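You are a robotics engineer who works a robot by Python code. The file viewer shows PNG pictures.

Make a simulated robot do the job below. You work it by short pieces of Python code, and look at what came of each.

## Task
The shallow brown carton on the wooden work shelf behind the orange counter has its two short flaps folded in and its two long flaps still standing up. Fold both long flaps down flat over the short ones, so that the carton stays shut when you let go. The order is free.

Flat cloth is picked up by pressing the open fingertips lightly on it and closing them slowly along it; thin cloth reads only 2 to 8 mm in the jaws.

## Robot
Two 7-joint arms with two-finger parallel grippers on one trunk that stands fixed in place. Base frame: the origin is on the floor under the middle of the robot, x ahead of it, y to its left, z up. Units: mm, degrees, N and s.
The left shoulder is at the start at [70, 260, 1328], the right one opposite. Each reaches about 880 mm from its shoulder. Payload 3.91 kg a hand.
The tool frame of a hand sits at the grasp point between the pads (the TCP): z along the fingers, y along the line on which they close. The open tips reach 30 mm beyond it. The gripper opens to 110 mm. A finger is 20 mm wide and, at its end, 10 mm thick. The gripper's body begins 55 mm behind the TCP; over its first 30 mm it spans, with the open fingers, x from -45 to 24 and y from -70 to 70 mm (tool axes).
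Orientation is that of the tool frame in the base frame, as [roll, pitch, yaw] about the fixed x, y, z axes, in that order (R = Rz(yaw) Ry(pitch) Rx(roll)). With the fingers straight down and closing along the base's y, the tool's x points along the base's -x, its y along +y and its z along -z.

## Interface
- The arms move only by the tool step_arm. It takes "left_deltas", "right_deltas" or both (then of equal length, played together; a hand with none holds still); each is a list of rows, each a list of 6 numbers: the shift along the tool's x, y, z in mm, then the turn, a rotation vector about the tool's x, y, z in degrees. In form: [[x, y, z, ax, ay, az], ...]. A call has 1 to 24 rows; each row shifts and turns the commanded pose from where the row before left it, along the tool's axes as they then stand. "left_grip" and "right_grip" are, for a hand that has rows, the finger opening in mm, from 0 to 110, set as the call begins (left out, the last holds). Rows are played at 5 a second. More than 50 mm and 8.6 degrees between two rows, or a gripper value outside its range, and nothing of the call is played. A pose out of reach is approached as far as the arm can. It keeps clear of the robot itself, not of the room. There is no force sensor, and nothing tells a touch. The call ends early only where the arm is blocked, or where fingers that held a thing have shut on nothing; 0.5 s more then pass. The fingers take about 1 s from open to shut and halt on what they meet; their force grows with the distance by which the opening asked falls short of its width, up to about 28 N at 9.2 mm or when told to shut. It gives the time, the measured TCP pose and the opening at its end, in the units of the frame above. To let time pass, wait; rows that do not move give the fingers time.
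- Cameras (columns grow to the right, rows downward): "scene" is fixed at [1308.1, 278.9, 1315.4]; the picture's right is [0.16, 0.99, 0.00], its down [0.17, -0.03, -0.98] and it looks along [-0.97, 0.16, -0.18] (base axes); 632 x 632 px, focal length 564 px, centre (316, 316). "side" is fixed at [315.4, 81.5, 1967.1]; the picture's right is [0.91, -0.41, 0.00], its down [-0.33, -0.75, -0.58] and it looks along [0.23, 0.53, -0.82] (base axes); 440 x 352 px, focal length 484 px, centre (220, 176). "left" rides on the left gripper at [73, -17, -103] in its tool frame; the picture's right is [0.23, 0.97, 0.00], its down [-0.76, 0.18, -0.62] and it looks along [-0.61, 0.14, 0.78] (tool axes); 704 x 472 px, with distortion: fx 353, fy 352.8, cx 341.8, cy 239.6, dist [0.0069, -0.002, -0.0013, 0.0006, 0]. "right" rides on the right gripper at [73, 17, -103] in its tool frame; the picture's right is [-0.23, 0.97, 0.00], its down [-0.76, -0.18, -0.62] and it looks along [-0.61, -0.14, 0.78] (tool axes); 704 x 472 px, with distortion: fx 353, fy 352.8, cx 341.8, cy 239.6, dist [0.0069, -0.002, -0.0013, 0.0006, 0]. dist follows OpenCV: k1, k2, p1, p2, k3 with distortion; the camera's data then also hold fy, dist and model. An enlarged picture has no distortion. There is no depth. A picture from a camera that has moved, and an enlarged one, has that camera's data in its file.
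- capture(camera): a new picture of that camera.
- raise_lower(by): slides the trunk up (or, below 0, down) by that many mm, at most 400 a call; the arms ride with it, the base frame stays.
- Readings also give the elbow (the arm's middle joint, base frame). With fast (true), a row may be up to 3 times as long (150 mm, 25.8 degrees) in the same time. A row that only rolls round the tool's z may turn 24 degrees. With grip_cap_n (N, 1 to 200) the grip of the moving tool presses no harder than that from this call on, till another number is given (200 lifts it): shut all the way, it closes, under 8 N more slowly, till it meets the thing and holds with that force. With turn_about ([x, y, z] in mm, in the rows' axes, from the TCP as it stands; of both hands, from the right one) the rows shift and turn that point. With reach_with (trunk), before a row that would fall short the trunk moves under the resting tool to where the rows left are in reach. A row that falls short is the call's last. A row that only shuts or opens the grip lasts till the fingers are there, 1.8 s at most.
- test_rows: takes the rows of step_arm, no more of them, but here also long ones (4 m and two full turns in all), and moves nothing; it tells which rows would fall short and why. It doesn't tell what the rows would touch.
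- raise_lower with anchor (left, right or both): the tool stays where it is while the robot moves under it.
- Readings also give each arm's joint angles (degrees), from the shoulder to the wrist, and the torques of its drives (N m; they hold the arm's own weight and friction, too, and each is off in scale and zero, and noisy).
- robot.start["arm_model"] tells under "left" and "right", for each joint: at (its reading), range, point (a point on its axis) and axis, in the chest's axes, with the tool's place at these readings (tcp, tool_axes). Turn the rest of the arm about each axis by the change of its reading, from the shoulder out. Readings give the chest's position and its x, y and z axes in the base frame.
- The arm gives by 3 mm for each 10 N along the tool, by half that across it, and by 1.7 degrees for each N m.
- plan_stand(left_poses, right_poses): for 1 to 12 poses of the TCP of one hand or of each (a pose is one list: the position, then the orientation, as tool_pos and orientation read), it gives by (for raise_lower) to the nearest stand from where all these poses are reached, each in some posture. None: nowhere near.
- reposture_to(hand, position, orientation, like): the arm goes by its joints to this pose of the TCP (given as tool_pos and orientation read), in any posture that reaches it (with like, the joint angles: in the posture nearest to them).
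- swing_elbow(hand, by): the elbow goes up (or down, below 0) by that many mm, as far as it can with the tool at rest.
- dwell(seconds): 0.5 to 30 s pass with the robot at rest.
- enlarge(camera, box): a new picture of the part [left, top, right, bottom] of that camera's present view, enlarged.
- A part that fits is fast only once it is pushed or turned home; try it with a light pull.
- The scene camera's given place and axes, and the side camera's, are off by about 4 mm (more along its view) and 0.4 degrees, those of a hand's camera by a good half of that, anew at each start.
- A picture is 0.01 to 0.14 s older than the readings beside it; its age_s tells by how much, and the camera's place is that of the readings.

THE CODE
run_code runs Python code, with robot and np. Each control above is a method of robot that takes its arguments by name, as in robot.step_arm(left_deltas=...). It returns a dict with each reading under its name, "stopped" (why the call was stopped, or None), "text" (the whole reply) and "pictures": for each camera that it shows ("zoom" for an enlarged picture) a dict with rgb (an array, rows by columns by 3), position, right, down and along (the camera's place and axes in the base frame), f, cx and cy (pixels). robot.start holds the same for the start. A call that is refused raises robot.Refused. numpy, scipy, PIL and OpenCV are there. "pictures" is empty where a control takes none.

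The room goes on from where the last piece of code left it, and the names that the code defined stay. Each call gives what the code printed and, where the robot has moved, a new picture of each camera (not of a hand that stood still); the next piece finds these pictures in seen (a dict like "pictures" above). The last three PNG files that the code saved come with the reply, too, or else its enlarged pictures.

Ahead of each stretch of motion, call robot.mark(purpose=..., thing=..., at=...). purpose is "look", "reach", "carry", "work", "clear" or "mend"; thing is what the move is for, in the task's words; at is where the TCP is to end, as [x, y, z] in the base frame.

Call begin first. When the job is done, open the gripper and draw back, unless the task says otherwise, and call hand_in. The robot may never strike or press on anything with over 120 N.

Request:
begin()

```text
The code runs in /workdir/runs/start0.
t: 0.0
left_tool_pos: [327.1, 484.7, 1238.8]
left_orientation: [180.0, -0.1, 179.9]
left_gripper_width: 110.1
left_joint angles: [0.8, 130.5, -0.8, 128.9, -62.0, 30.5, 136.1]
left_joint torques: [5.42, 15.48, 4.33, -4.14, 0.34, 0.15, -0.02]
left_elbow: [98.2, 551.5, 1573.5]
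right_tool_pos: [384.7, 33.7, 1230.7]
right_orientation: [180.0, 0.0, 180.0]
right_gripper_width: 110.2
right_joint angles: [131.2, -3.7, -104.1, 109.5, -59.1, 32.9, -152.8]
right_joint torques: [21.58, 6.94, 7.13, -3.38, 0.08, 0.03, 0.0]
right_elbow: [356.0, -205.0, 1567.7]
trunk travel left (down, up): [-838.0, 102.0]
chest position: [-0.3, -0.7, 1329.0]
chest axes: [[1.0, 0.0, -0.0001], [0.0, 1.0, -0.0002], [0.0001, 0.0002, 1.0]]
at 0 s; pictures: scene, right, left, side
```

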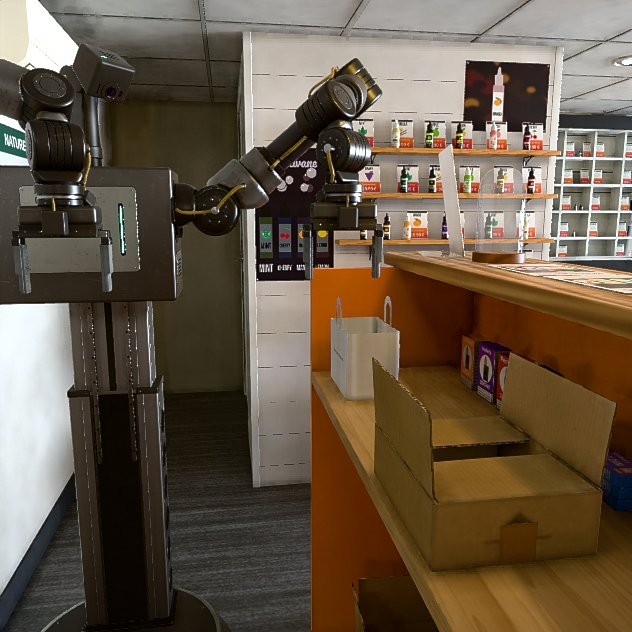

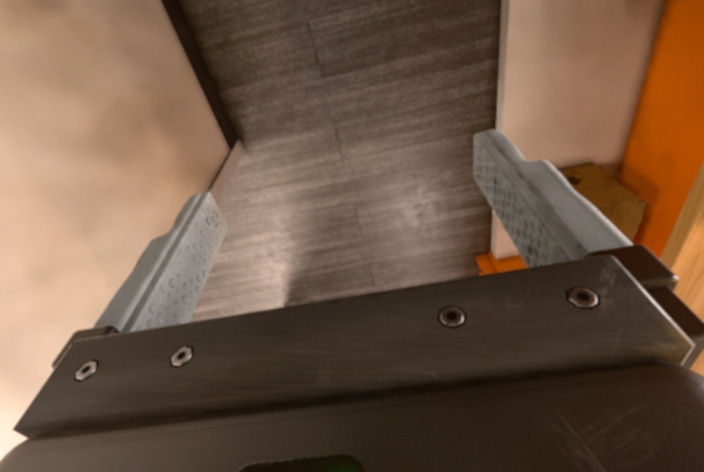

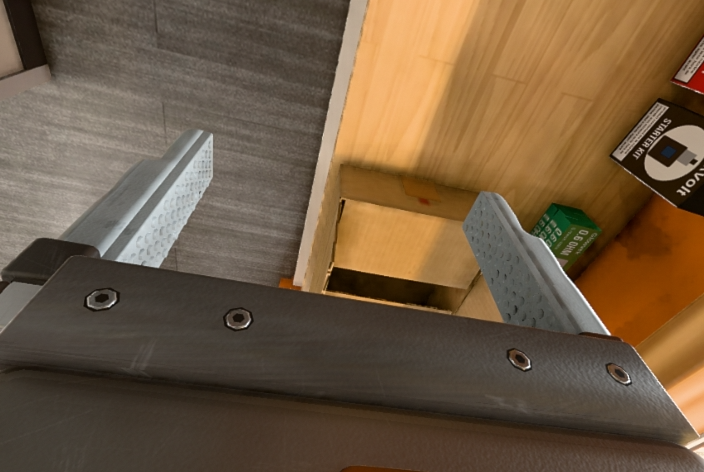

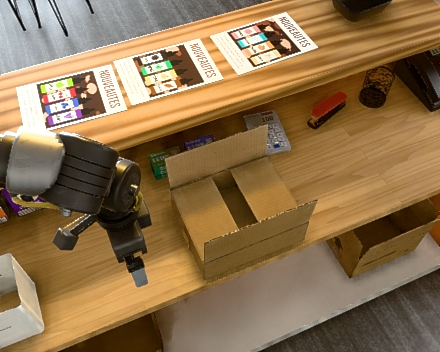

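```python
from PIL import Image
import json
print(robot.start.keys())
for k,v in robot.start['pictures'].items():
    print(k,{a:b for a,b in v.items() if a!='rgb'})
print(robot.start['arm_model'])
z1=robot.enlarge(camera='scene',box=[350,330,632,612])
z2=robot.enlarge(camera='side',box=[150,110,330,290])
for z in (z1,z2):
    print({a:b for a,b in z['pictures']['zoom'].items() if a!='rgb'}, z['pictures']['zoom']['rgb'].shape)
```

```text
dict_keys(['stopped', 'text', 't', 'left_tool_pos', 'left_orientation', 'left_gripper_width', 'left_joint angles', 'left_joint torques', 'left_elbow', 'right_tool_pos', 'right_orientation', 'right_gripper_width', 'right_joint angles', 'right_joint torques', 'right_elbow', 'trunk travel left (down, up)', 'chest position', 'chest axes', 'pictures', 'arm_model'])
scene {'position': array([1308.1,  278.9, 1315.4]), 'right': array([0.161, 0.987, 0.   ]), 'down': array([ 0.1747, -0.0285, -0.9842]), 'along': array([-0.9714,  0.1585, -0.177 ]), 'f': 564.0, 'cx': 316.0, 'cy': 316.0, 'age_s': 0.044}
right {'position': array([ 311.7,   48.1, 1333.7]), 'right': array([ 0.2253,  0.9743, -0.0013]), 'down': array([ 0.7614, -0.1753,  0.6241]), 'along': array([ 0.6079, -0.1416, -0.7813]), 'f': 353.0, 'cx': 341.8, 'cy': 239.6, 'fy': 352.8, 'dist': array([ 0.0069, -0.002 , -0.0013,  0.0006,  0.    ]), 'model': 'radial', 'age_s': 0.023}
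left {'position': array([ 255. ,  467.1, 1339.8]), 'right': array([-2.253e-01,  9.743e-01,  1.000e-04]), 'down': array([0.7624, 0.1762, 0.6226]), 'along': array([ 0.6066,  0.1404, -0.7825]), 'f': 353.0, 'cx': 341.8, 'cy': 239.6, 'fy': 352.8, 'dist': array([ 0.0069, -0.002 , -0.0013,  0.0006,  0.    ]), 'model': 'radial', 'age_s': 0.029}
side {'position': array([ 315.4,   81.5, 1967.1]), 'right': array([ 0.9143, -0.405 ,  0.    ]), 'down': array([-0.3305, -0.7462, -0.5779]), 'along': array([ 0.234 ,  0.5284, -0.8161]), 'f': 483.6, 'cx': 220.0, 'cy': 176.0, 'age_s': 0.028}
{'left': {'at': [0.8, 130.45, -0.79, 128.9, -61.98, 30.46, 136.1], 'range': [[-66.0, 170.0], [-23.0, 147.0], [-147.0, 147.0], [2.0, 144.0], [-84.0, 84.0], [-115.0, 115.0], [-172.0, 172.0]], 'point': [[69.8, 187.5, 0.1], [69.8, 259.8, 0.1], [68.8, 346.2, 73.8], [97.4, 548.0, 245.8], [298.6, 457.3, 167.6], [326.9, 484.5, 100.8], [326.9, 484.5, 45.8]], 'axis': [[0.0, -1.0, -0.0002], [0.9999, 0.0, 0.014], [0.0091, -0.7608, -0.6489], [-0.0032, 0.6489, -0.7608], [-0.6209, -0.5977, -0.5072], [-0.6935, 0.7204, 0.0], [-0.0002, -0.0002, 1.0]], 'slides': [False, False, False, False, False, False, False], 'tcp': [326.9, 484.6, -89.2], 'tool_axes': [[-1.0, -0.0001, -0.0002], [-0.0001, 1.0, 0.0002], [0.0002, 0.0002, -1.0]]}, 'right': {'at': [131.16, -3.74, -104.12, 109.48, -59.07, 32.93, -152.8], 'range': [[-66.0, 170.0], [-23.0, 147.0], [-147.0, 147.0], [2.0, 144.0], [-84.0, 84.0], [-115.0, 115.0], [-172.0, 172.0]], 'point': [[69.8, -188.1, 0.0], [69.8, -260.5, 0.0], [155.1, -253.1, 74.6], [357.6, -205.9, 241.6], [347.3, 12.8, 158.4], [384.8, 32.1, 93.4], [384.9, 32.1, 38.4]], 'axis': [[0.0, -1.0, -0.0002], [0.6582, 0.0002, -0.7528], [0.7512, 0.065, 0.6569], [-0.6503, 0.2432, 0.7197], [0.7459, 0.384, 0.5442], [-0.4577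, 0.8891, 0.0], [0.0006, 0.0003, -1.0]], 'slides': [False, False, False, False, False, False, False], 'tcp': [384.9, 32.1, -96.6], 'tool_axes': [[-1.0, -0.0007, -0.0006], [-0.0007, 1.0, 0.0003], [0.0006, 0.0003, -1.0]]}}
{'position': array([1308.1,  278.9, 1315.4]), 'right': array([0.161, 0.987, 0.   ]), 'down': array([ 0.1747, -0.0285, -0.9842]), 'along': array([-0.9714,  0.1585, -0.177 ]), 'f': 1264.1, 'cx': -76.2, 'cy': -31.4, 'age_s': 0.044} (632, 632, 3)
{'position': array([ 315.4,   81.5, 1967.1]), 'right': array([ 0.9143, -0.405 ,  0.    ]), 'down': array([-0.3305, -0.7462, -0.5779]), 'along': array([ 0.234 ,  0.5284, -0.8161]), 'f': 945.6, 'cx': 180.9, 'cy': 129.1, 'age_s': 0.028} (352, 440, 3)
at 0 s; pictures: 002_zoom.png, 003_zoom.png
```

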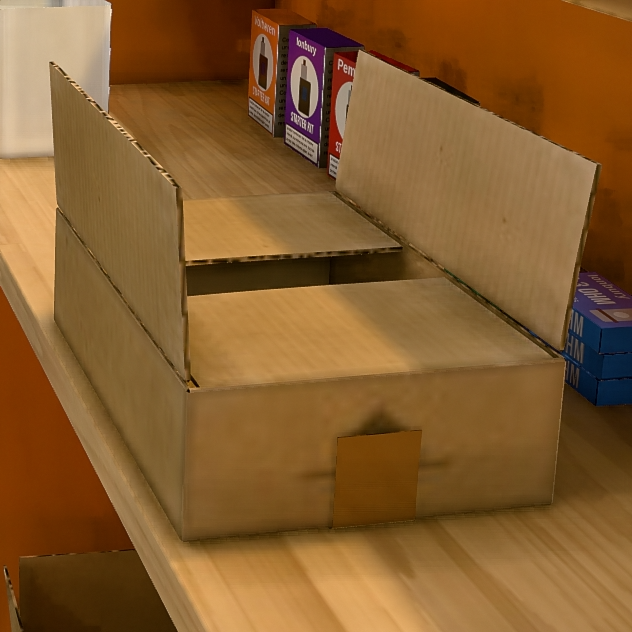

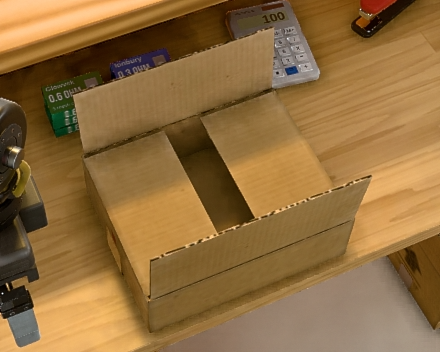

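```python
def ray(c,u,v):
    d=np.array(c['along'])+np.array(c['right'])*(u-c['cx'])/c['f']+np.array(c['down'])*(v-c['cy'])/c.get('fy',c['f'])
    return np.array(c['position']),d/np.linalg.norm(d)
def tri(*obs):
    A=np.zeros((3,3));b=np.zeros(3);rs=[]
    for c,u,v in obs:
        p,d=ray(c,u,v);M=np.eye(3)-np.outer(d,d);A+=M;b+=M@p;rs.append((p,M))
    x=np.linalg.solve(A,b)
    return x,[round(float(np.linalg.norm(M@(x-p))),1) for p,M in rs]
def proj(c,X):
    d=np.array(X)-c['position'];z=d@c['along']
    return np.array([c['cx']+c['f']*(d@c['right'])/z,c['cy']+c.get('fy',c['f'])*(d@c['down'])/z])
def onz(c,u,v,z):
    p,d=ray(c,u,v);return p+d*(z-p[2])/d[2]
np.set_printoptions(precision=1,suppress=True)
S=z1['pictures']['zoom'];D=z2['pictures']['zoom']
pts={'N top -x':((51,62),(151,260)),'N top +x':((180,187),(371,177)),'N hinge -x':((57,207),(150,299)),'N hinge +x':((188,390),(354,219)),'N bot -x':((55,320),(150,333)),'N bot +x':((184,541),(344,255)),
'F top -x':((359,50),(74,95)),'F top +x':((600,165),(273,29)),'F hinge -x':((336,191),(84,155)),'F hinge +x':((563,356),(272,90))}
P={}
for k,(a,b) in pts.items():
    P[k],e=tri((S,*a),(D,*b));print(k,P[k],e)
for k,v in robot.start['pictures'].items():
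    Image.fromarray(v['rgb']).resize((v['rgb'].shape[1]*2,v['rgb'].shape[0]*2),Image.LANCZOS).save(f's_{k}.png') if k in('scene','side') else None
```

```text
N top -x [ 470.5  507.1 1093.8] [1.0, 1.0]
N top +x [ 729.5  504.  1094.4] [0.1, 0.1]
N hinge -x [469.5 514.4 986. ] [1.6, 1.6]
N hinge +x [732.2 512.5 985.1] [1.1, 1.1]
N bot -x [466.5 514.2 897. ] [0.3, 0.3]
N bot +x [731.9 512.3 897.6] [0.6, 0.6]
F top -x [ 471.3  739.5 1094. ] [1.6, 1.6]
F top +x [ 729.8  738.7 1093.2] [0.2, 0.2]
F hinge -x [469.9 728.5 985.5] [1.1, 1.1]
F hinge +x [731.5 726.2 985.4] [0.0, 0.0]
at 0 s; pictures: s_scene.png, s_side.png
```

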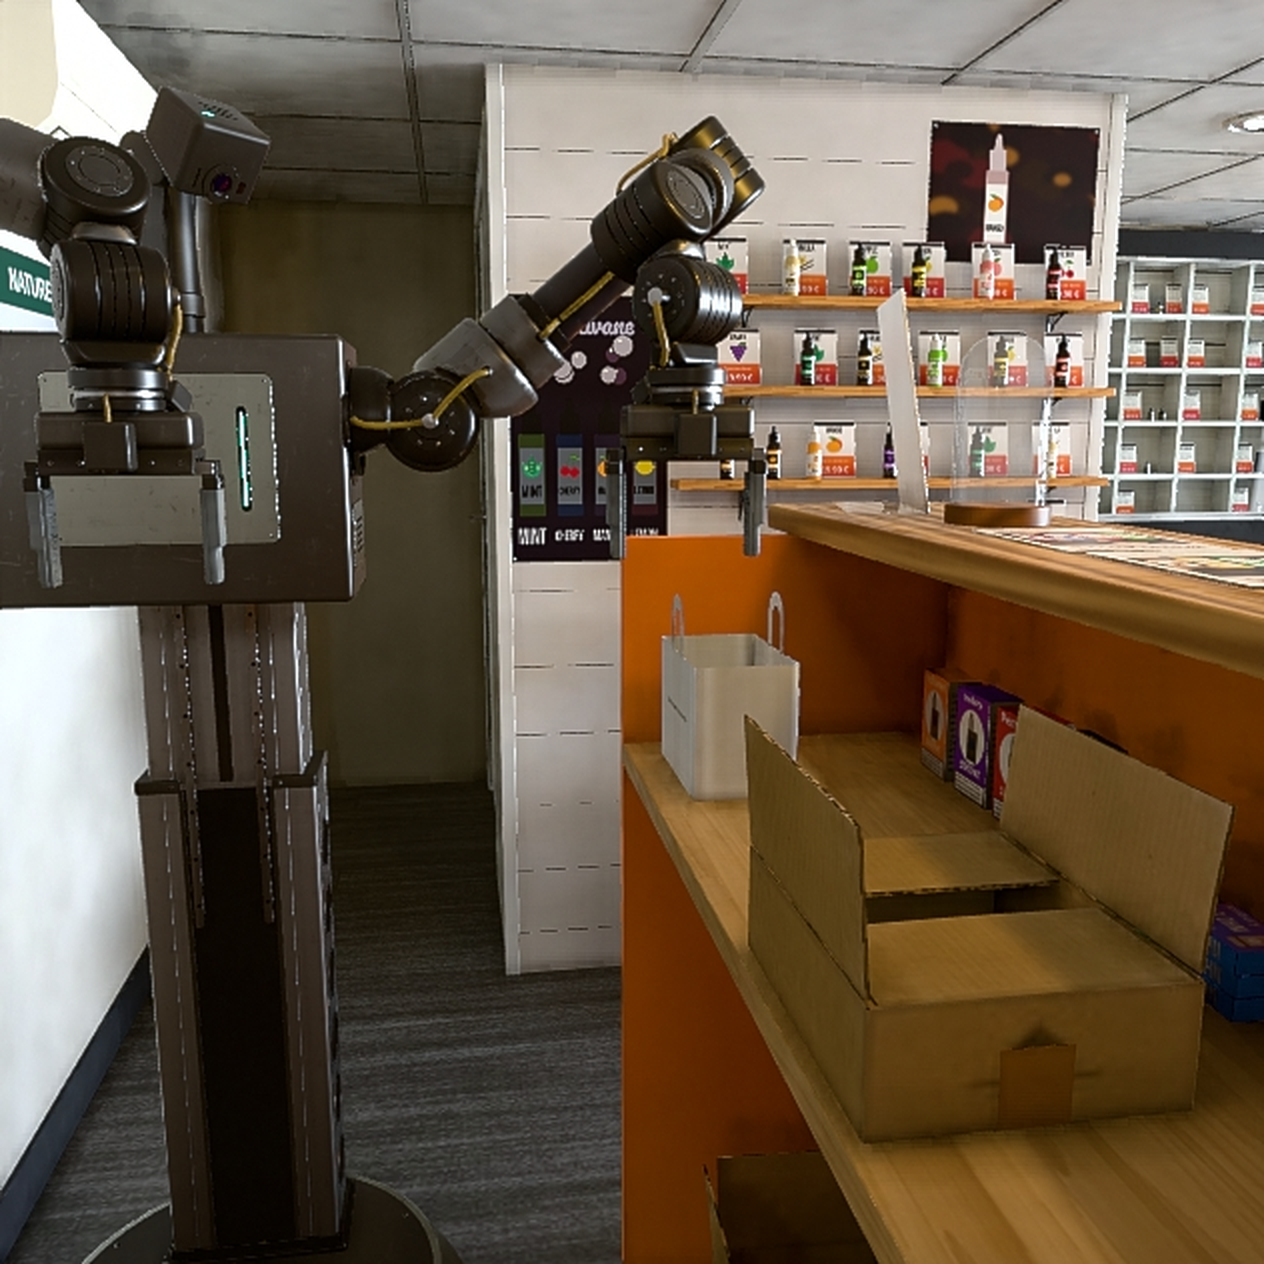

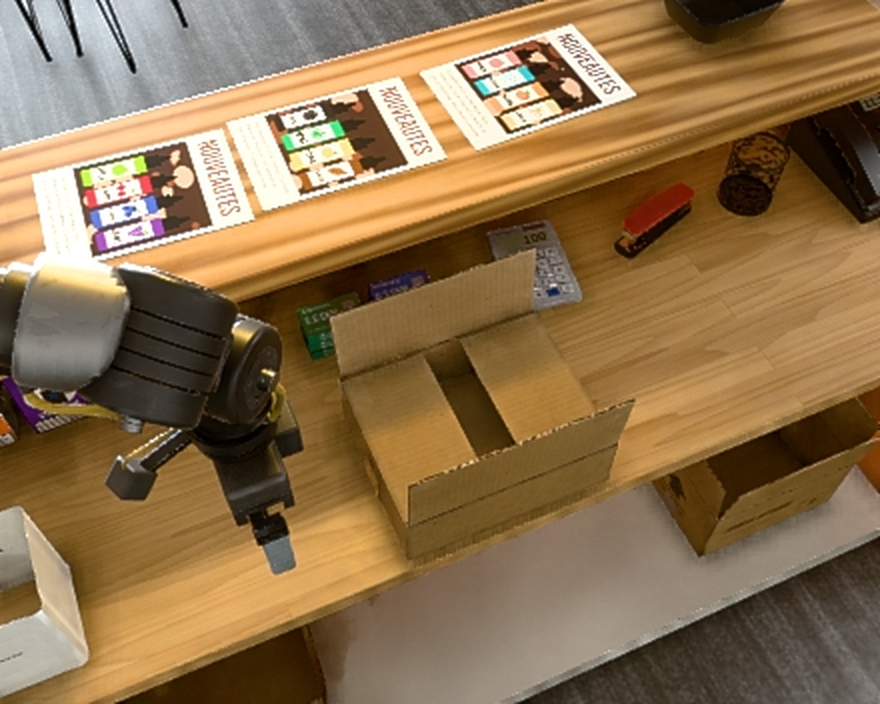

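```python
S0=robot.start['pictures']['scene'];D0=robot.start['pictures']['side']
z3=robot.enlarge(camera='scene',box=[370,150,632,412])
z4=robot.enlarge(camera='side',box=[100,10,330,194])
z5=robot.enlarge(camera='scene',box=[270,30,530,290])
```

```text
at 0 s; pictures: 004_zoom.png, 005_zoom.png, 006_zoom.png
```

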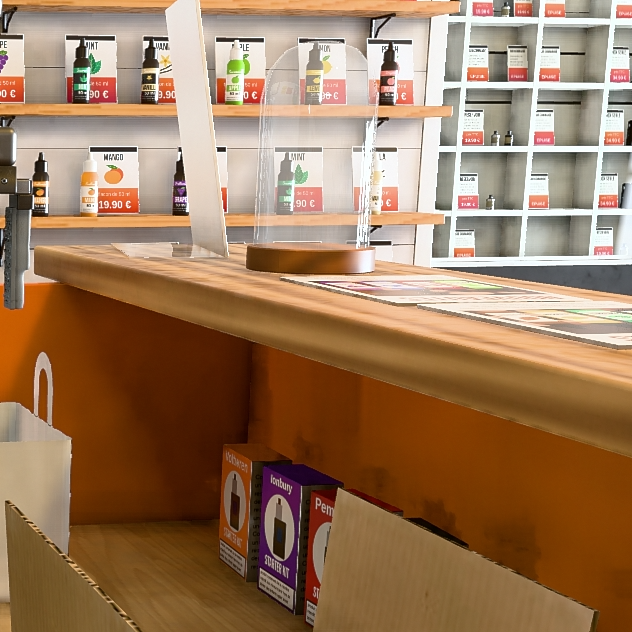

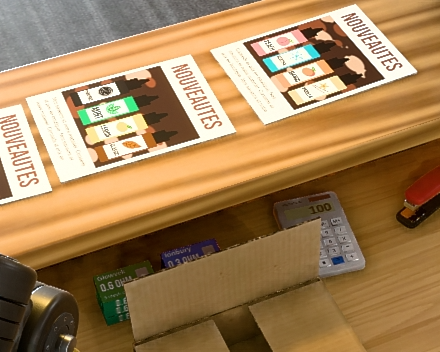

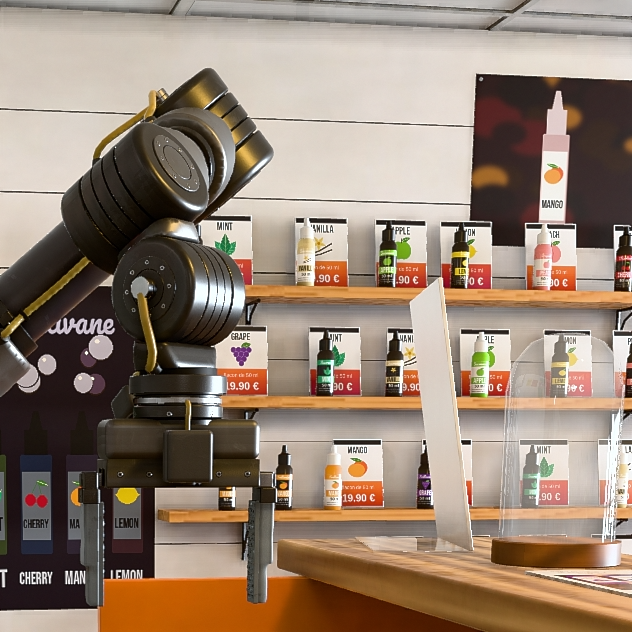

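```python
S3=z3['pictures']['zoom'];D4=z4['pictures']['zoom']
def plane(c,a,b):
    p,d1=ray(c,*a);_,d2=ray(c,*b);n=np.cross(d1,d2);n/=np.linalg.norm(n);return n,n@p
def line_at(pl1,pl2,x):
    return np.linalg.solve(np.array([pl1[0],pl2[0],[1,0,0]]),[pl1[1],pl2[1],x])
p1=plane(S3,(36,276),(631,457));p2=plane(D4,(40,268),(439,135))
for x in (0,300,600,900):print('lower edge',line_at(p1,p2,x))
p1=plane(S3,(36,248),(631,392));p2=plane(D4,(20,254),(439,120))
for x in (0,300,600,900):print('upper edge',line_at(p1,p2,x))
# leaflets
print(tri((S3,416,307),(D4,61,182)), tri((S3,279,278),(D0,22,130)))
print('blue', onz(S,597,405,897), 'green', onz(D4,107,325,897), 'calc',onz(D4,322,278,897),onz(D4,365,268,897))
print('back wall',onz(S,252,80,897), onz(D0,345,77,897))
print('shelf edge',onz(S,195,632,897),onz(S,0,245,897),onz(D0,220,282,897),onz(D0,400,207,897))
print('bag',onz(S0,346,400,897),onz(S0,398,396,897), onz(D0,44,332,897))
for z in (1215,):
    print('dome',onz(S3,247,266,z),onz(S3,375,270,z),'sign',onz(S3,228,258,z),onz(S3,125,257,z))
```

```text
lower edge [   0.   738.5 1173.7]
lower edge [ 300.   739.6 1173.5]
lower edge [ 600.   740.8 1173.4]
lower edge [ 900.   741.9 1173.3]
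upper edge [   0.   742.7 1205.2]
upper edge [ 300.   740.9 1205.1]
upper edge [ 600.   739.1 1205. ]
upper edge [ 900.   737.3 1204.9]
(array([ 433.6,  811.3, 1213.1]), [2.9, 2.9]) (array([ 206.5,  823.6, 1217.1]), [8.7, 8.7])
blue [639.9 824.8 897. ] green [459.1 832.7 897. ] calc [774.4 784.5 897. ] [840.9 775.4 897. ]
back wall [-142.2  932.9  897. ] [1140.4  965.5  897. ]
shelf edge [798.2 493.3 897. ] [322.9 504.8 897. ] [498.8 495.6 897. ] [1009.2  495.2  897. ]
bag [ 96.8 546.2 897. ] [ 88.  672.7 897. ] [ 96.2 545.9 897. ]
dome [ 120.1  826.3 1215. ] [ 180.7  919.8 1215. ] sign [  22.8  850.7 1215. ] [  -6.8  754.  1215. ]
at 0 s; pictures: none, as the robot has not moved
```

```python
from scipy.spatial.transform import Rotation as Rot, Slerp
S5=z5['pictures']['zoom']
for dy in(-65,-55,55,65):print(dy,proj(S5,[327.1,484.7+dy,1208.8]))
for dx in(-10,10):print(proj(D,[327.1+dx,484.7-65,1208.8]))
print('short flaps',tri((S,402,247),(D,163,130)),tri((S,446,278),(D,200,116)))
R0=np.diag([-1.,1,-1])
def ori(lean_y,lean_x):
    # fingers lean towards +y by lean_y, and towards +x by lean_x
    return Rot.from_euler('x',lean_y,degrees=True).as_matrix()@Rot.from_euler('y',-lean_x,degrees=True).as_matrix()@R0
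def rpy(R):return list(Rot.from_matrix(R).as_euler('xyz',degrees=True))
def pose_of(r):return np.array(r['left_tool_pos'],float),Rot.from_euler('xyz',r['left_orientation'],degrees=True).as_matrix()
def rows_of(start,poses):
    p,R=start;out=[]
    for q,Q in poses:
        out.append([float(a) for a in np.r_[R.T@(q-p),Rot.from_matrix(R.T@Q).as_rotvec(degrees=True)]]);p,R=q,Q
    return out
def tcp_for(pt,R,off):return np.array(pt,float)-R@np.array(off,float)
print(ori(30,20)[:,2])
cur=pose_of(robot.start)
W=80;LX=20;XC=595
HN=np.array([513.4,985.5]);HF=np.array([727.3,985.5])
def near_pose(phi,r=88,ly=0):
    a=np.radians(phi);R=ori(ly,LX)
    pt=[XC,HN[0]+r*np.cos(a)-2*np.sin(a),HN[1]+r*np.sin(a)+4*np.cos(a)]
    return tcp_for(pt,R,[6,W/2+10,30]),R
def far_pose(phi,r=88,ly=0):
    a=np.radians(phi);R=ori(ly,LX)
    pt=[XC,HF[0]-r*np.cos(a)+2*np.sin(a),HF[1]+r*np.sin(a)+4*np.cos(a)]
    return tcp_for(pt,R,[6,W/2,30]),R
ps=[near_pose(105),near_pose(60),near_pose(30),near_pose(0),near_pose(-10),(np.array([580,620,1130.]),ori(20,LX)),far_pose(108,125,38),far_pose(108,90,38),far_pose(60,88,5),far_pose(0,70)]
for p,R in ps:print(p,np.round(rpy(R),1))
print(robot.test_rows(left_deltas=rows_of(cur,ps))['text'])
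```

```text
-65 [ 85.6 598. ]
-55 [ 99.3 597.8]
55 [246.4 595.2]
65 [259.5 595. ]
[ 20.4 348.7]
[ 42.9 339.6]
short flaps (array([574.8, 722.8, 985.3]), [2.0, 2.0]) (array([626.6, 723. , 986.1]), [2.2, 2.2])
[ 0.3  0.5 -0.8]
[ 590.4  438.7 1099.7] [180.  20. 180.]
[ 590.4  505.7 1094. ] [180.  20. 180.]
[ 590.4  538.6 1063.2] [180.  20. 180.]
[ 590.4  551.4 1019.7] [180.  20. 180.]
[ 590.4  550.4 1004.4] [180.  20. 180.]
[ 580.  620. 1130.] [158.8  18.7 172.9]
[ 590.4  717.7 1102.4] [140.3  15.6 167.4]
[ 590.4  706.9 1069.1] [140.3  15.6 167.4]
[ 590.4  642.5 1090.4] [174.7  19.9 178.2]
[ 590.4  617.3 1019.7] [180.  20. 180.]
every row is in reach
at 0 s; pictures: scene, side
```

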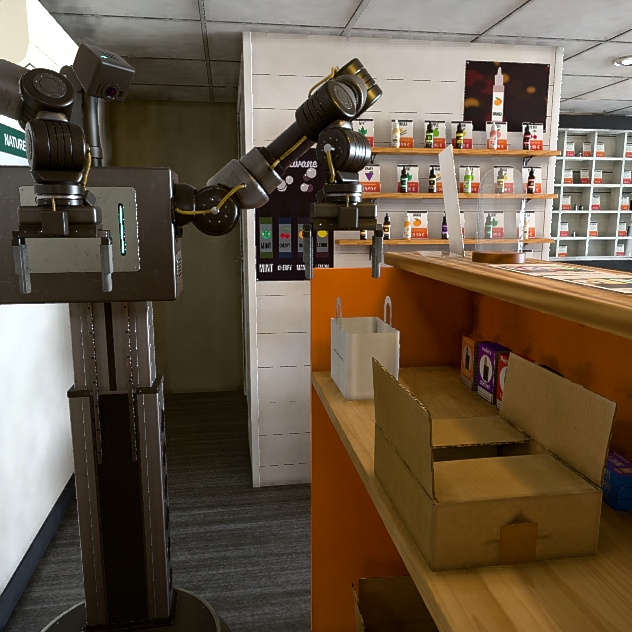

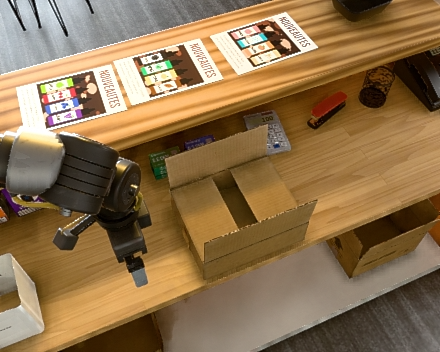

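```python
z6=robot.enlarge(camera='left',box=[280,140,548,320]);L6=z6['pictures']['zoom']
for k in P:print(k,proj(L6,P[k]))
z7=robot.enlarge(camera='scene',box=[295,185,400,290]);S7=z7['pictures']['zoom']
for dy in(-65,-55,55,65):print(dy,proj(S7,[327.1,484.7+dy,1238.8-30]),proj(S7,[327.1+45,484.7+dy,1238.8+55]))
z8=robot.enlarge(camera='scene',box=[0,180,125,305]);S8=z8['pictures']['zoom']
for dy in(-65,-55,55,65):print(dy,proj(S8,[384.7,33.7+dy,1230.7-30]))
print(z8['text'])
```

```text
N top -x [135.7 313.1]
N top +x [ 26.8 674.3]
N hinge -x [157.6 153. ]
N hinge +x [ 60.2 506.2]
N bot -x [159.3  56.9]
N bot +x [ 70.8 401.1]
F top -x [718.8 415.4]
F top +x [444.8 720.3]
F hinge -x [593.8 239.4]
F hinge +x [386.3 551.9]
-65 [ 61.6 547.8] [ 83.8 257.6]
-55 [ 95.4 547.2] [119.7 257.5]
55 [459.7 540.9] [506. 256.]
65 [492.2 540.3] [540.4 255.9]
-65 [103.6 557.6]
-55 [138.7 556.9]
55 [516.4 549.3]
65 [550.  548.7]
5.06 times; it has an f, cx and cy of its own
at 0 s; pictures: 009_zoom.png, 010_zoom.png, 011_zoom.png
```

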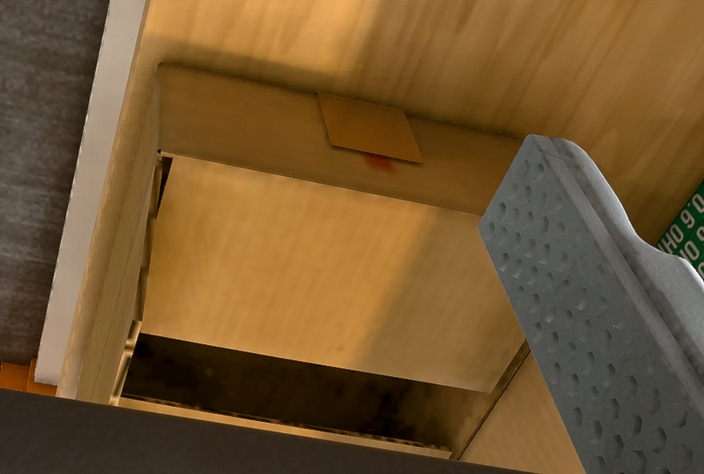

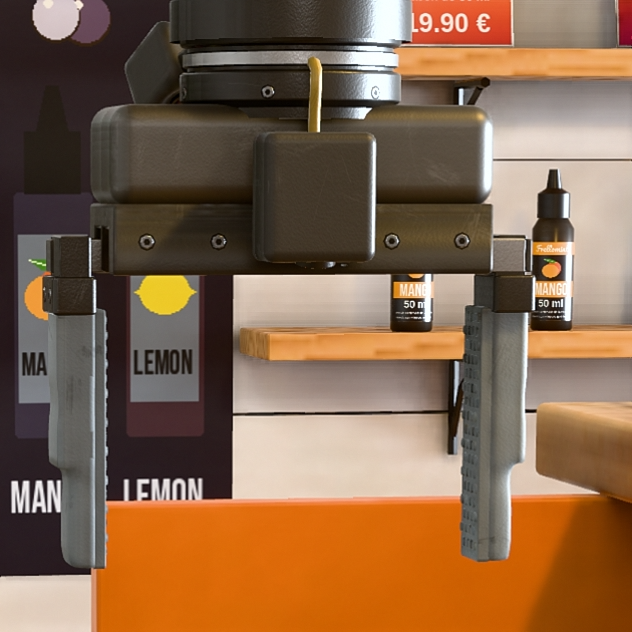

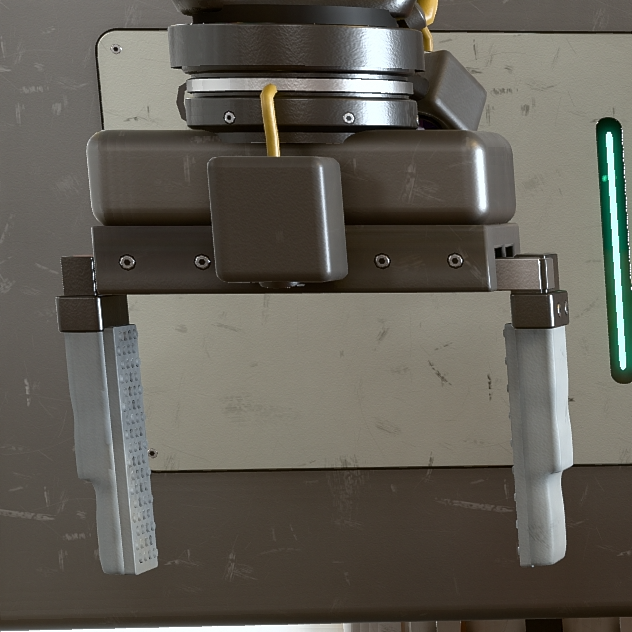

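```python
HN=np.array([512.5,988.5]);HF=np.array([726.3,988.5]);W=110;XC=600
def bez(ctrl,Ra,Rb,n,ease=True):
    from math import comb
    sl=Slerp([0,1],Rot.from_matrix([Ra,Rb]));out=[];m=len(ctrl)-1
    for i in range(1,n+1):
        t=i/n
        if ease:t=0.5*t+0.5*(3*t*t-2*t**3)
        out.append((sum(comb(m,k)*t**k*(1-t)**(m-k)*np.array(ctrl[k],float) for k in range(m+1)),sl(t).as_matrix()))
    return out
def show(r):
    for k in('stopped','t','left_tool_pos','left_orientation','left_gripper_width','left_joint angles','left_joint torques','left_elbow','chest position'):print(k,r.get(k))
def go(poses,**kw):
    global cur,last
    last=robot.step_arm(left_deltas=rows_of(cur,poses),**kw);cur=poses[-1];show(last);print('aim',cur[0]);return last
p1,R1=near_pose(106,92)
path=bez([cur[0],[480,420,1225],[585,410,1160],p1],cur[1],R1,11)
t=robot.test_rows(left_deltas=rows_of(cur,path));print(t['text'])
robot.mark(purpose='reach',thing='near long flap of the carton',at=[float(a) for a in p1])
go(path)
arc=[near_pose(a,92) for a in(99,93,87,80,73,66,60)]
robot.mark(purpose='work',thing='near long flap of the carton',at=[float(a) for a in near_pose(0,92)[0]])
if not last['stopped']:go(arc)
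za=robot.enlarge(camera='scene',box=[350,330,632,612])
```

```text
every row is in reach
stopped None
t 2.9
left_tool_pos [595.8, 421.6, 1107.1]
left_orientation [179.9, 20.0, 180.0]
left_gripper_width 110.1
left_joint angles [-54.5, 136.5, 31.3, 98.6, -41.3, 4.8, 141.3]
left_joint torques [17.27, 7.16, 5.98, -3.2, 0.76, -0.11, -0.03]
left_elbow [320.6, 510.9, 1470.1]
chest position [-0.4, -0.7, 1329.0]
aim [ 595.4  420.2 1106.1]
stopped None
t 5.2
left_tool_pos [596.8, 491.4, 1100.2]
left_orientation [179.9, 20.0, 180.0]
left_gripper_width 110.1
left_joint angles [-54.0, 131.4, 27.5, 91.5, -39.4, 9.3, 131.3]
left_joint torques [15.06, 10.03, 5.24, -3.36, 0.85, -0.01, -0.01]
left_elbow [298.2, 535.2, 1461.3]
chest position [-0.3, -0.5, 1329.0]
aim [ 595.4  491.8 1100.4]
at 5 s; pictures: scene, left, side, 015_zoom.png
```

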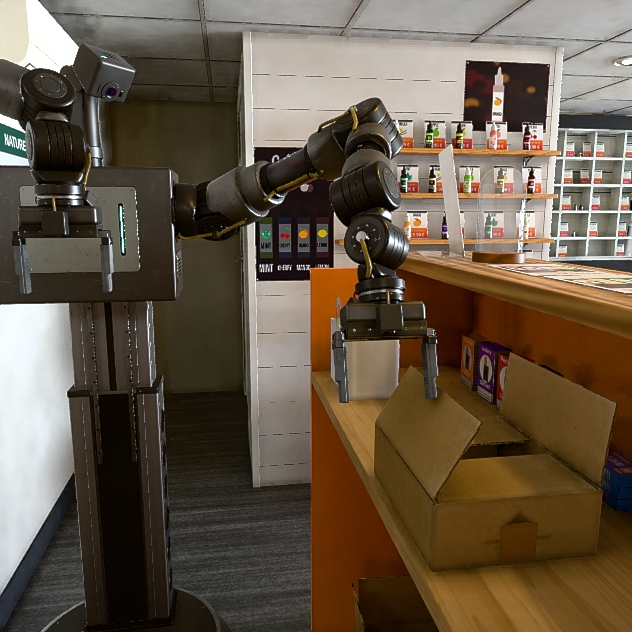

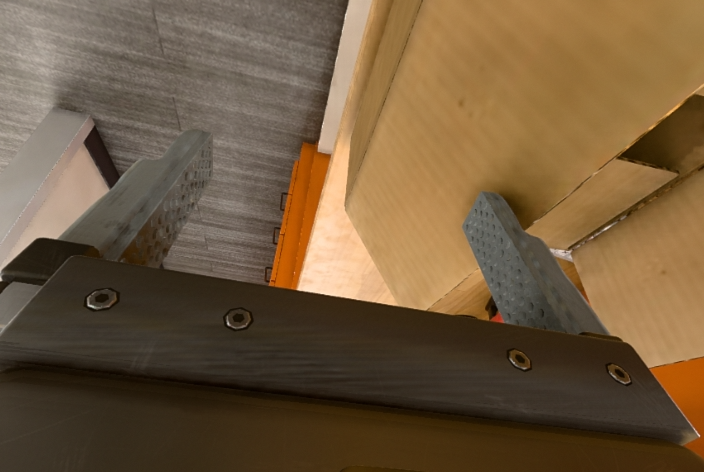

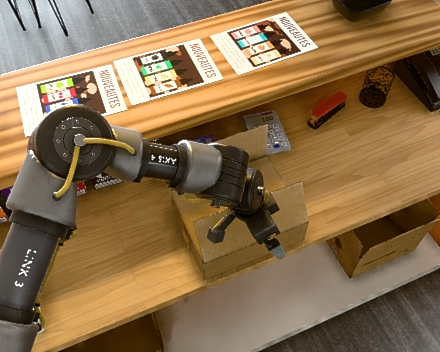

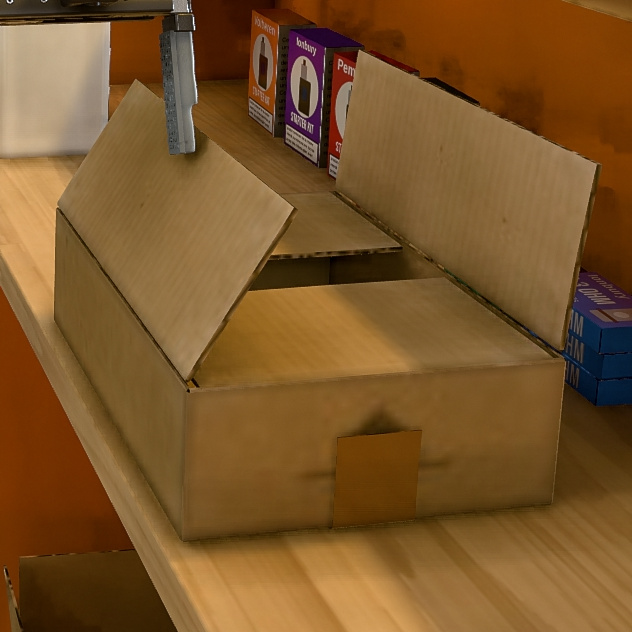

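```python
go([near_pose(a,92) for a in(53,45,37,29,21,14,8,3,0)])
za=robot.enlarge(camera='scene',box=[350,330,632,612])
```

```text
stopped None
t 7.4
left_tool_pos [594.9, 539.1, 1024.5]
left_orientation [179.8, 20.1, 179.9]
left_gripper_width 110.1
left_joint angles [-65.1, 128.9, 26.4, 82.9, -30.7, 9.0, 125.1]
left_joint torques [15.16, 7.59, 4.1, -2.51, 0.82, 0.16, 0.0]
left_elbow [306.0, 544.9, 1407.3]
chest position [-0.6, -1.3, 1327.7]
aim [ 595.4  539.5 1022.7]
at 7 s; pictures: scene, left, side, 018_zoom.png
```

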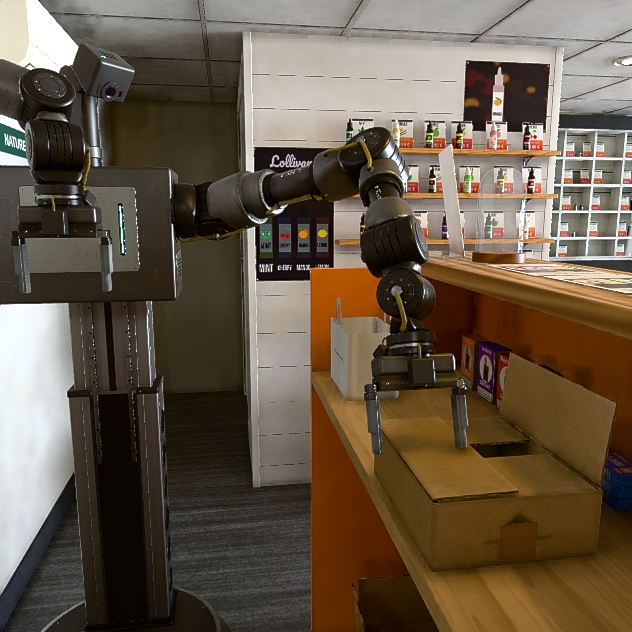

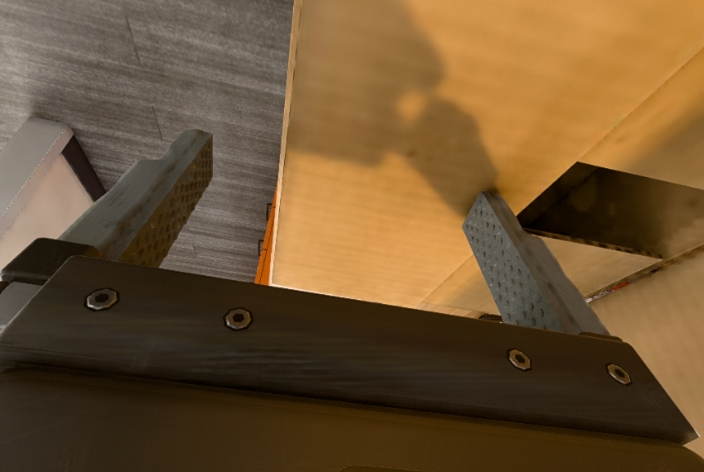

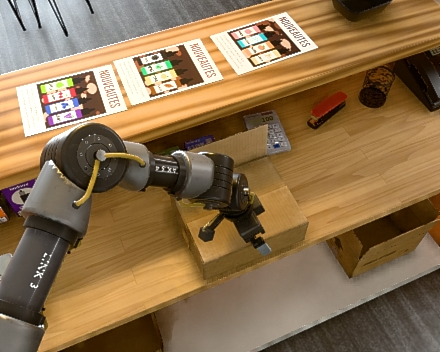

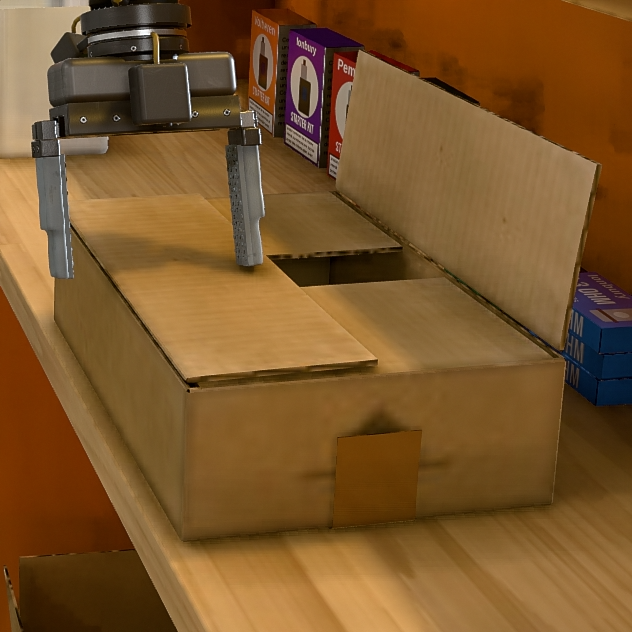

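```python
robot.mark(purpose='work',thing='near long flap of the carton',at=[float(a) for a in near_pose(-4,92)[0]])
go([near_pose(a,92) for a in(-2,-4,-4)])
za=robot.enlarge(camera='scene',box=[350,330,632,612])
zb=robot.enlarge(camera='scene',box=[420,420,530,530])
```

```text
stopped None
t 8.0
left_tool_pos [595.8, 538.7, 1023.9]
left_orientation [178.8, 20.3, 179.7]
left_gripper_width 110.1
left_joint angles [-65.5, 129.3, 26.4, 83.0, -30.7, 8.0, 125.3]
left_joint torques [11.36, 5.99, 2.13, -0.97, 0.53, 0.9, 0.23]
left_elbow [308.6, 545.3, 1406.6]
chest position [-1.6, -0.9, 1327.5]
aim [ 595.4  539.4 1016.3]
at 8 s; pictures: scene, side, 021_zoom.png, 022_zoom.png
```

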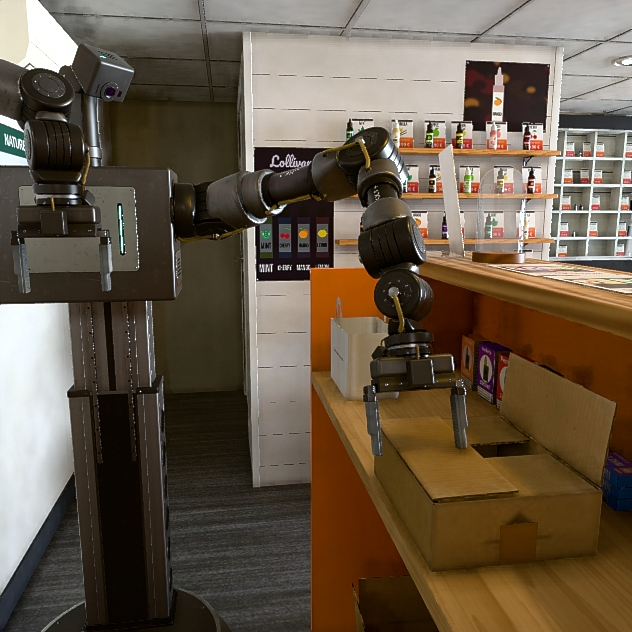

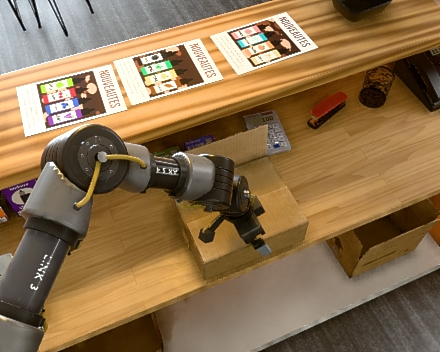

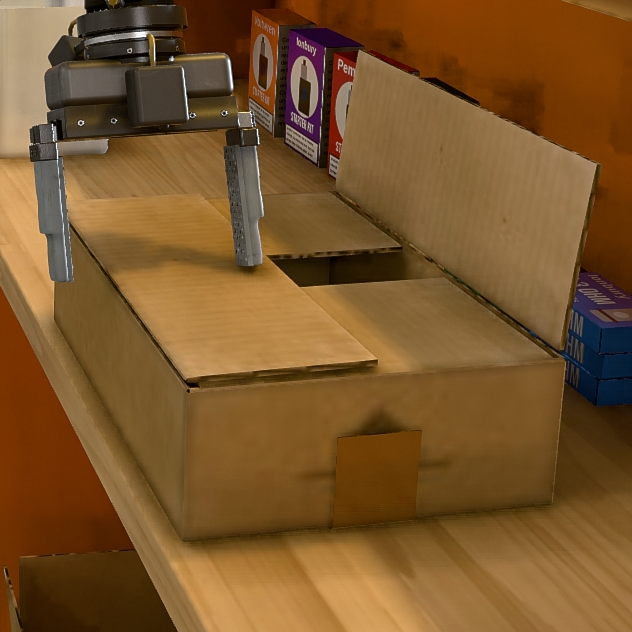

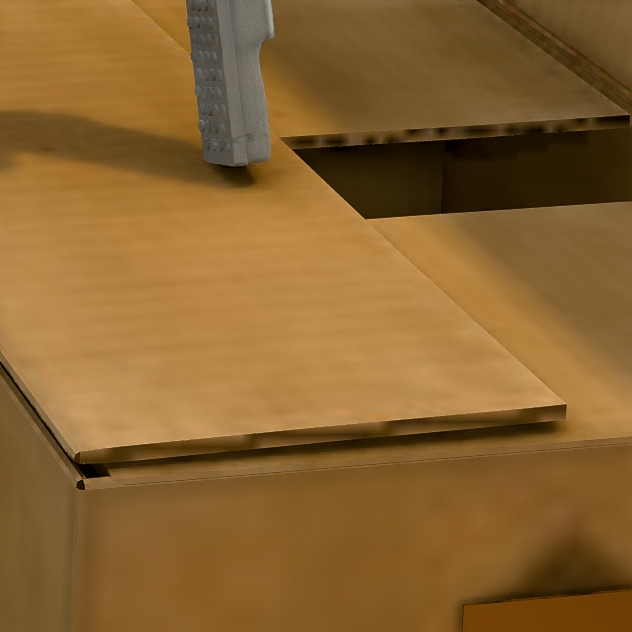

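```python
from scipy.interpolate import CubicSpline
def tip_pose(y,z,ly):
    R=ori(ly,LX);return tcp_for([XC,y,z],R,[6,W/2,30]),R
def clear(pose):
    p,R=pose;pts=[]
    for z in np.arange(-70,31,5):
        for x in(-12,12):pts.append([x,70 if z<2 else 65,z])
    for z in np.arange(-110,-54,5):
        for x in(-45,24):pts.append([x,60,z])
    for z in np.arange(-260,-110,5):
        for a in np.radians(np.arange(0,181,20)):pts.append([58*np.cos(a),58*np.sin(a),z])
    Q=p+np.array(pts)@R.T
    dy=np.maximum(738-Q[:,1],0);dz=np.maximum(np.maximum(1174-Q[:,2],Q[:,2]-1218),0)
    near=p+R@np.array([10,-65,30])
    return round(float(np.hypot(dy,dz).min()),1),near[1:]
kn=np.array([[594.4,986.1,0],[598,1035,1],[625,1095,9],[680,1128,24],[728,1122,34],[746,1103,35],[759,1084,35]])
tt=[0,2,4,7,10,12,14]
cs=CubicSpline(tt,kn,bc_type='natural')
reach2=[tip_pose(*cs(t)) for t in range(1,15)]
for t,q in zip(range(1,15),reach2):print(t,cs(t),q[0],clear(q))
print(robot.test_rows(left_deltas=rows_of(cur,reach2))['text'])
robot.mark(purpose='reach',thing='far long flap of the carton',at=[float(a) for a in reach2[-1][0]])
go(reach2[:5])
za=robot.enlarge(camera='scene',box=[350,330,632,612])
```

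```text
1 [ 594.1 1008.8   -0.1] [ 595.4  539.2 1039.1] (139.5, array([ 474.1, 1007.7]))
2 [ 598. 1035.    1.] [ 595.4  542.5 1064.3] (132.5, array([ 478. , 1031.5]))
3 [ 609.  1066.2    4.3] [ 595.4  551.9 1092.3] (121.7, array([ 489.5, 1055.9]))
4 [ 625. 1095.    9.] [ 595.4  565.9 1116.3] (109.0, array([ 506.7, 1074.9]))
5 [ 642.8 1113.8   14.1] [ 595.4  582.1 1129.8] (92.0, array([ 526.8, 1083.3]))
6 [ 661.4 1123.8   19.2] [ 595.4  599.5 1134.3] (74.0, array([ 548.5, 1083.1]))
7 [ 680. 1128.   24.] [ 595.4  617.5 1133.3] (57.2, array([ 570.9, 1077.9]))
8 [ 698.  1129.1   28.3] [ 595.4  635.3 1129.7] (41.8, array([ 593., 1071.]))
9 [ 714.4 1127.3   31.8] [ 595.4  651.7 1124.1] (29.7, array([ 613.1, 1063. ]))
10 [ 728. 1122.   34.] [ 595.4  665.5 1116.3] (22.4, array([ 629.3, 1053.8]))
11 [ 738.2 1113.2   34.9] [ 595.4  675.8 1106.6] (19.6, array([ 640.5, 1043.5]))
12 [ 746. 1103.   35.] [ 595.4  683.6 1096.2] (19.2, array([ 648.5, 1033.1]))
13 [ 752.7 1093.3   35. ] [ 595.4  690.3 1086.5] (19.3, array([ 655.2, 1023.3]))
14 [ 759. 1084.   35.] [ 595.4  696.6 1077.2] (19.4, array([ 661.5, 1014.1]))
every row is in reach
stopped None
t 9.5
left_tool_pos [594.1, 582.8, 1131.4]
left_orientation [165.4, 19.7, 175.3]
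left_gripper_width 110.1
left_joint angles [-49.7, 132.3, 20.5, 85.4, -43.8, 6.3, 121.7]
left_joint torques [16.81, 11.41, 4.68, -4.08, 0.76, -0.16, -0.07]
left_elbow [288.9, 532.1, 1474.9]
chest position [0.3, 1.0, 1327.8]
aim [ 595.4  582.1 1129.8]
at 9 s; pictures: scene, left, side, 026_zoom.png
```

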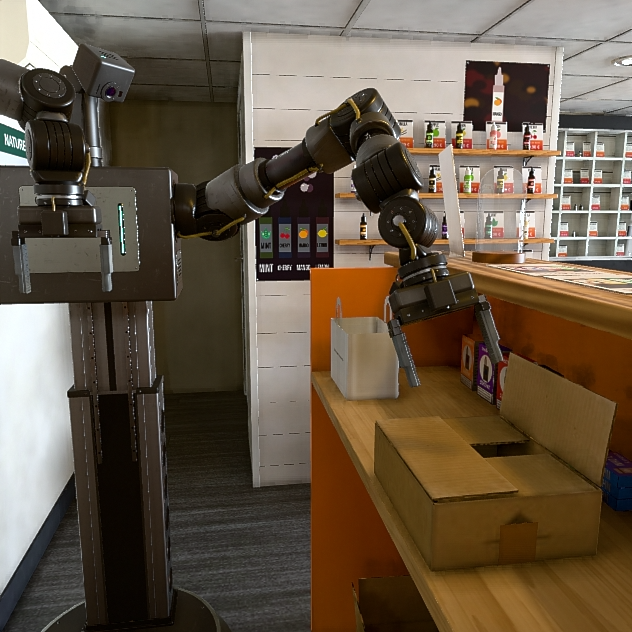

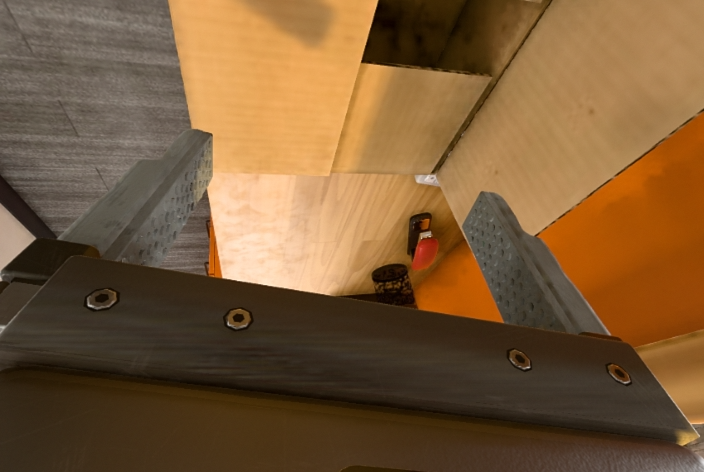

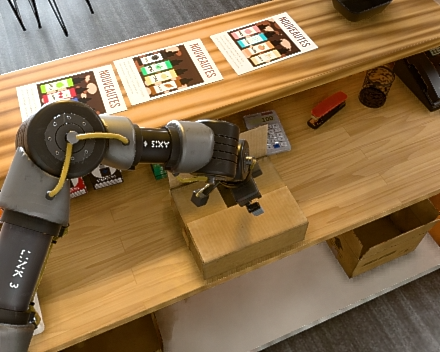

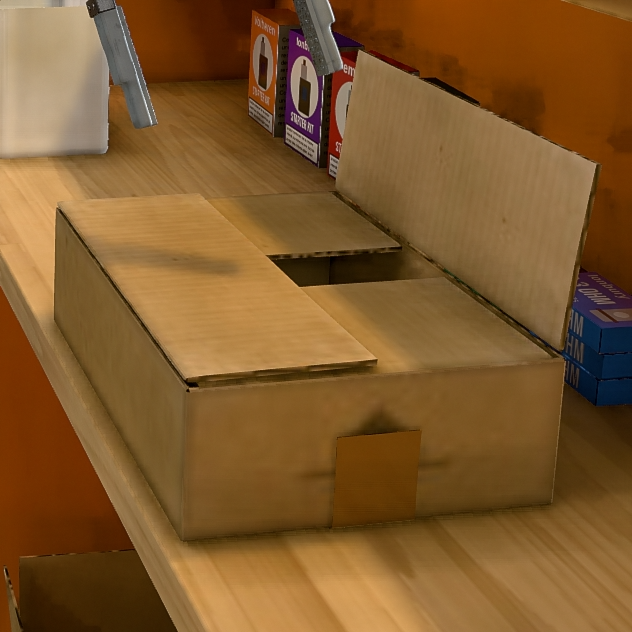

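```python
Lc=seen['left']
pl=plane(Lc,(637,346),(703,335));ps_=plane(S3,(36,276),(631,457))
print('counter lower',[line_at(pl,ps_,x) for x in(600,700,800)])
for x in(650,700,750,800,900):print(x,proj(Lc,[x,739,1177]),proj(Lc,[x,739,1212]),proj(Lc,[x+400,950,1177]))
pl=plane(Lc,(535,235),(703,110));ps_=plane(S,(359,50),(600,165))
print('flap top',[line_at(pl,ps_,x) for x in(550,600,700)])
zc=robot.enlarge(camera='left',box=[480,300,704,450]);Z=zc['pictures']['zoom']
for x in(650,700,750,800,900):print(x,proj(Z,[x,739,1177]),proj(Z,[x,739,1212]))
```

```text
counter lower [array([ 600. ,  707. , 1183.8]), array([ 700. ,  735.7, 1175.1]), array([ 800. ,  764.4, 1166.3])]
650 [608.7 346.4] [644.5 416.9] [499.9 391.5]
700 [544.8 364.6] [568.9 423. ] [483.2 395.4]
750 [500.2 377.4] [517.6 427.2] [468.6 398.7]
800 [467.3 386.8] [480.5 430.2] [455.7 401.7]
900 [422.1 399.7] [430.4 434.2] [434.  406.7]
flap top [array([ 550. , 1095.8,  920.5]), array([ 600. , 1083.8,  926.3]), array([ 700. , 1059.9,  937.9])]
650 [408.7 146.5] [521.9 369.4]
700 [206.7 204.2] [282.8 388.7]
750 [ 65.8 244.4] [120.7 401.9]
800 [-38.1 274.1] [  3.6 411.3]
900 [-180.9  314.9] [-154.4  424.1]
at 9 s; pictures: 028_zoom.png
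```

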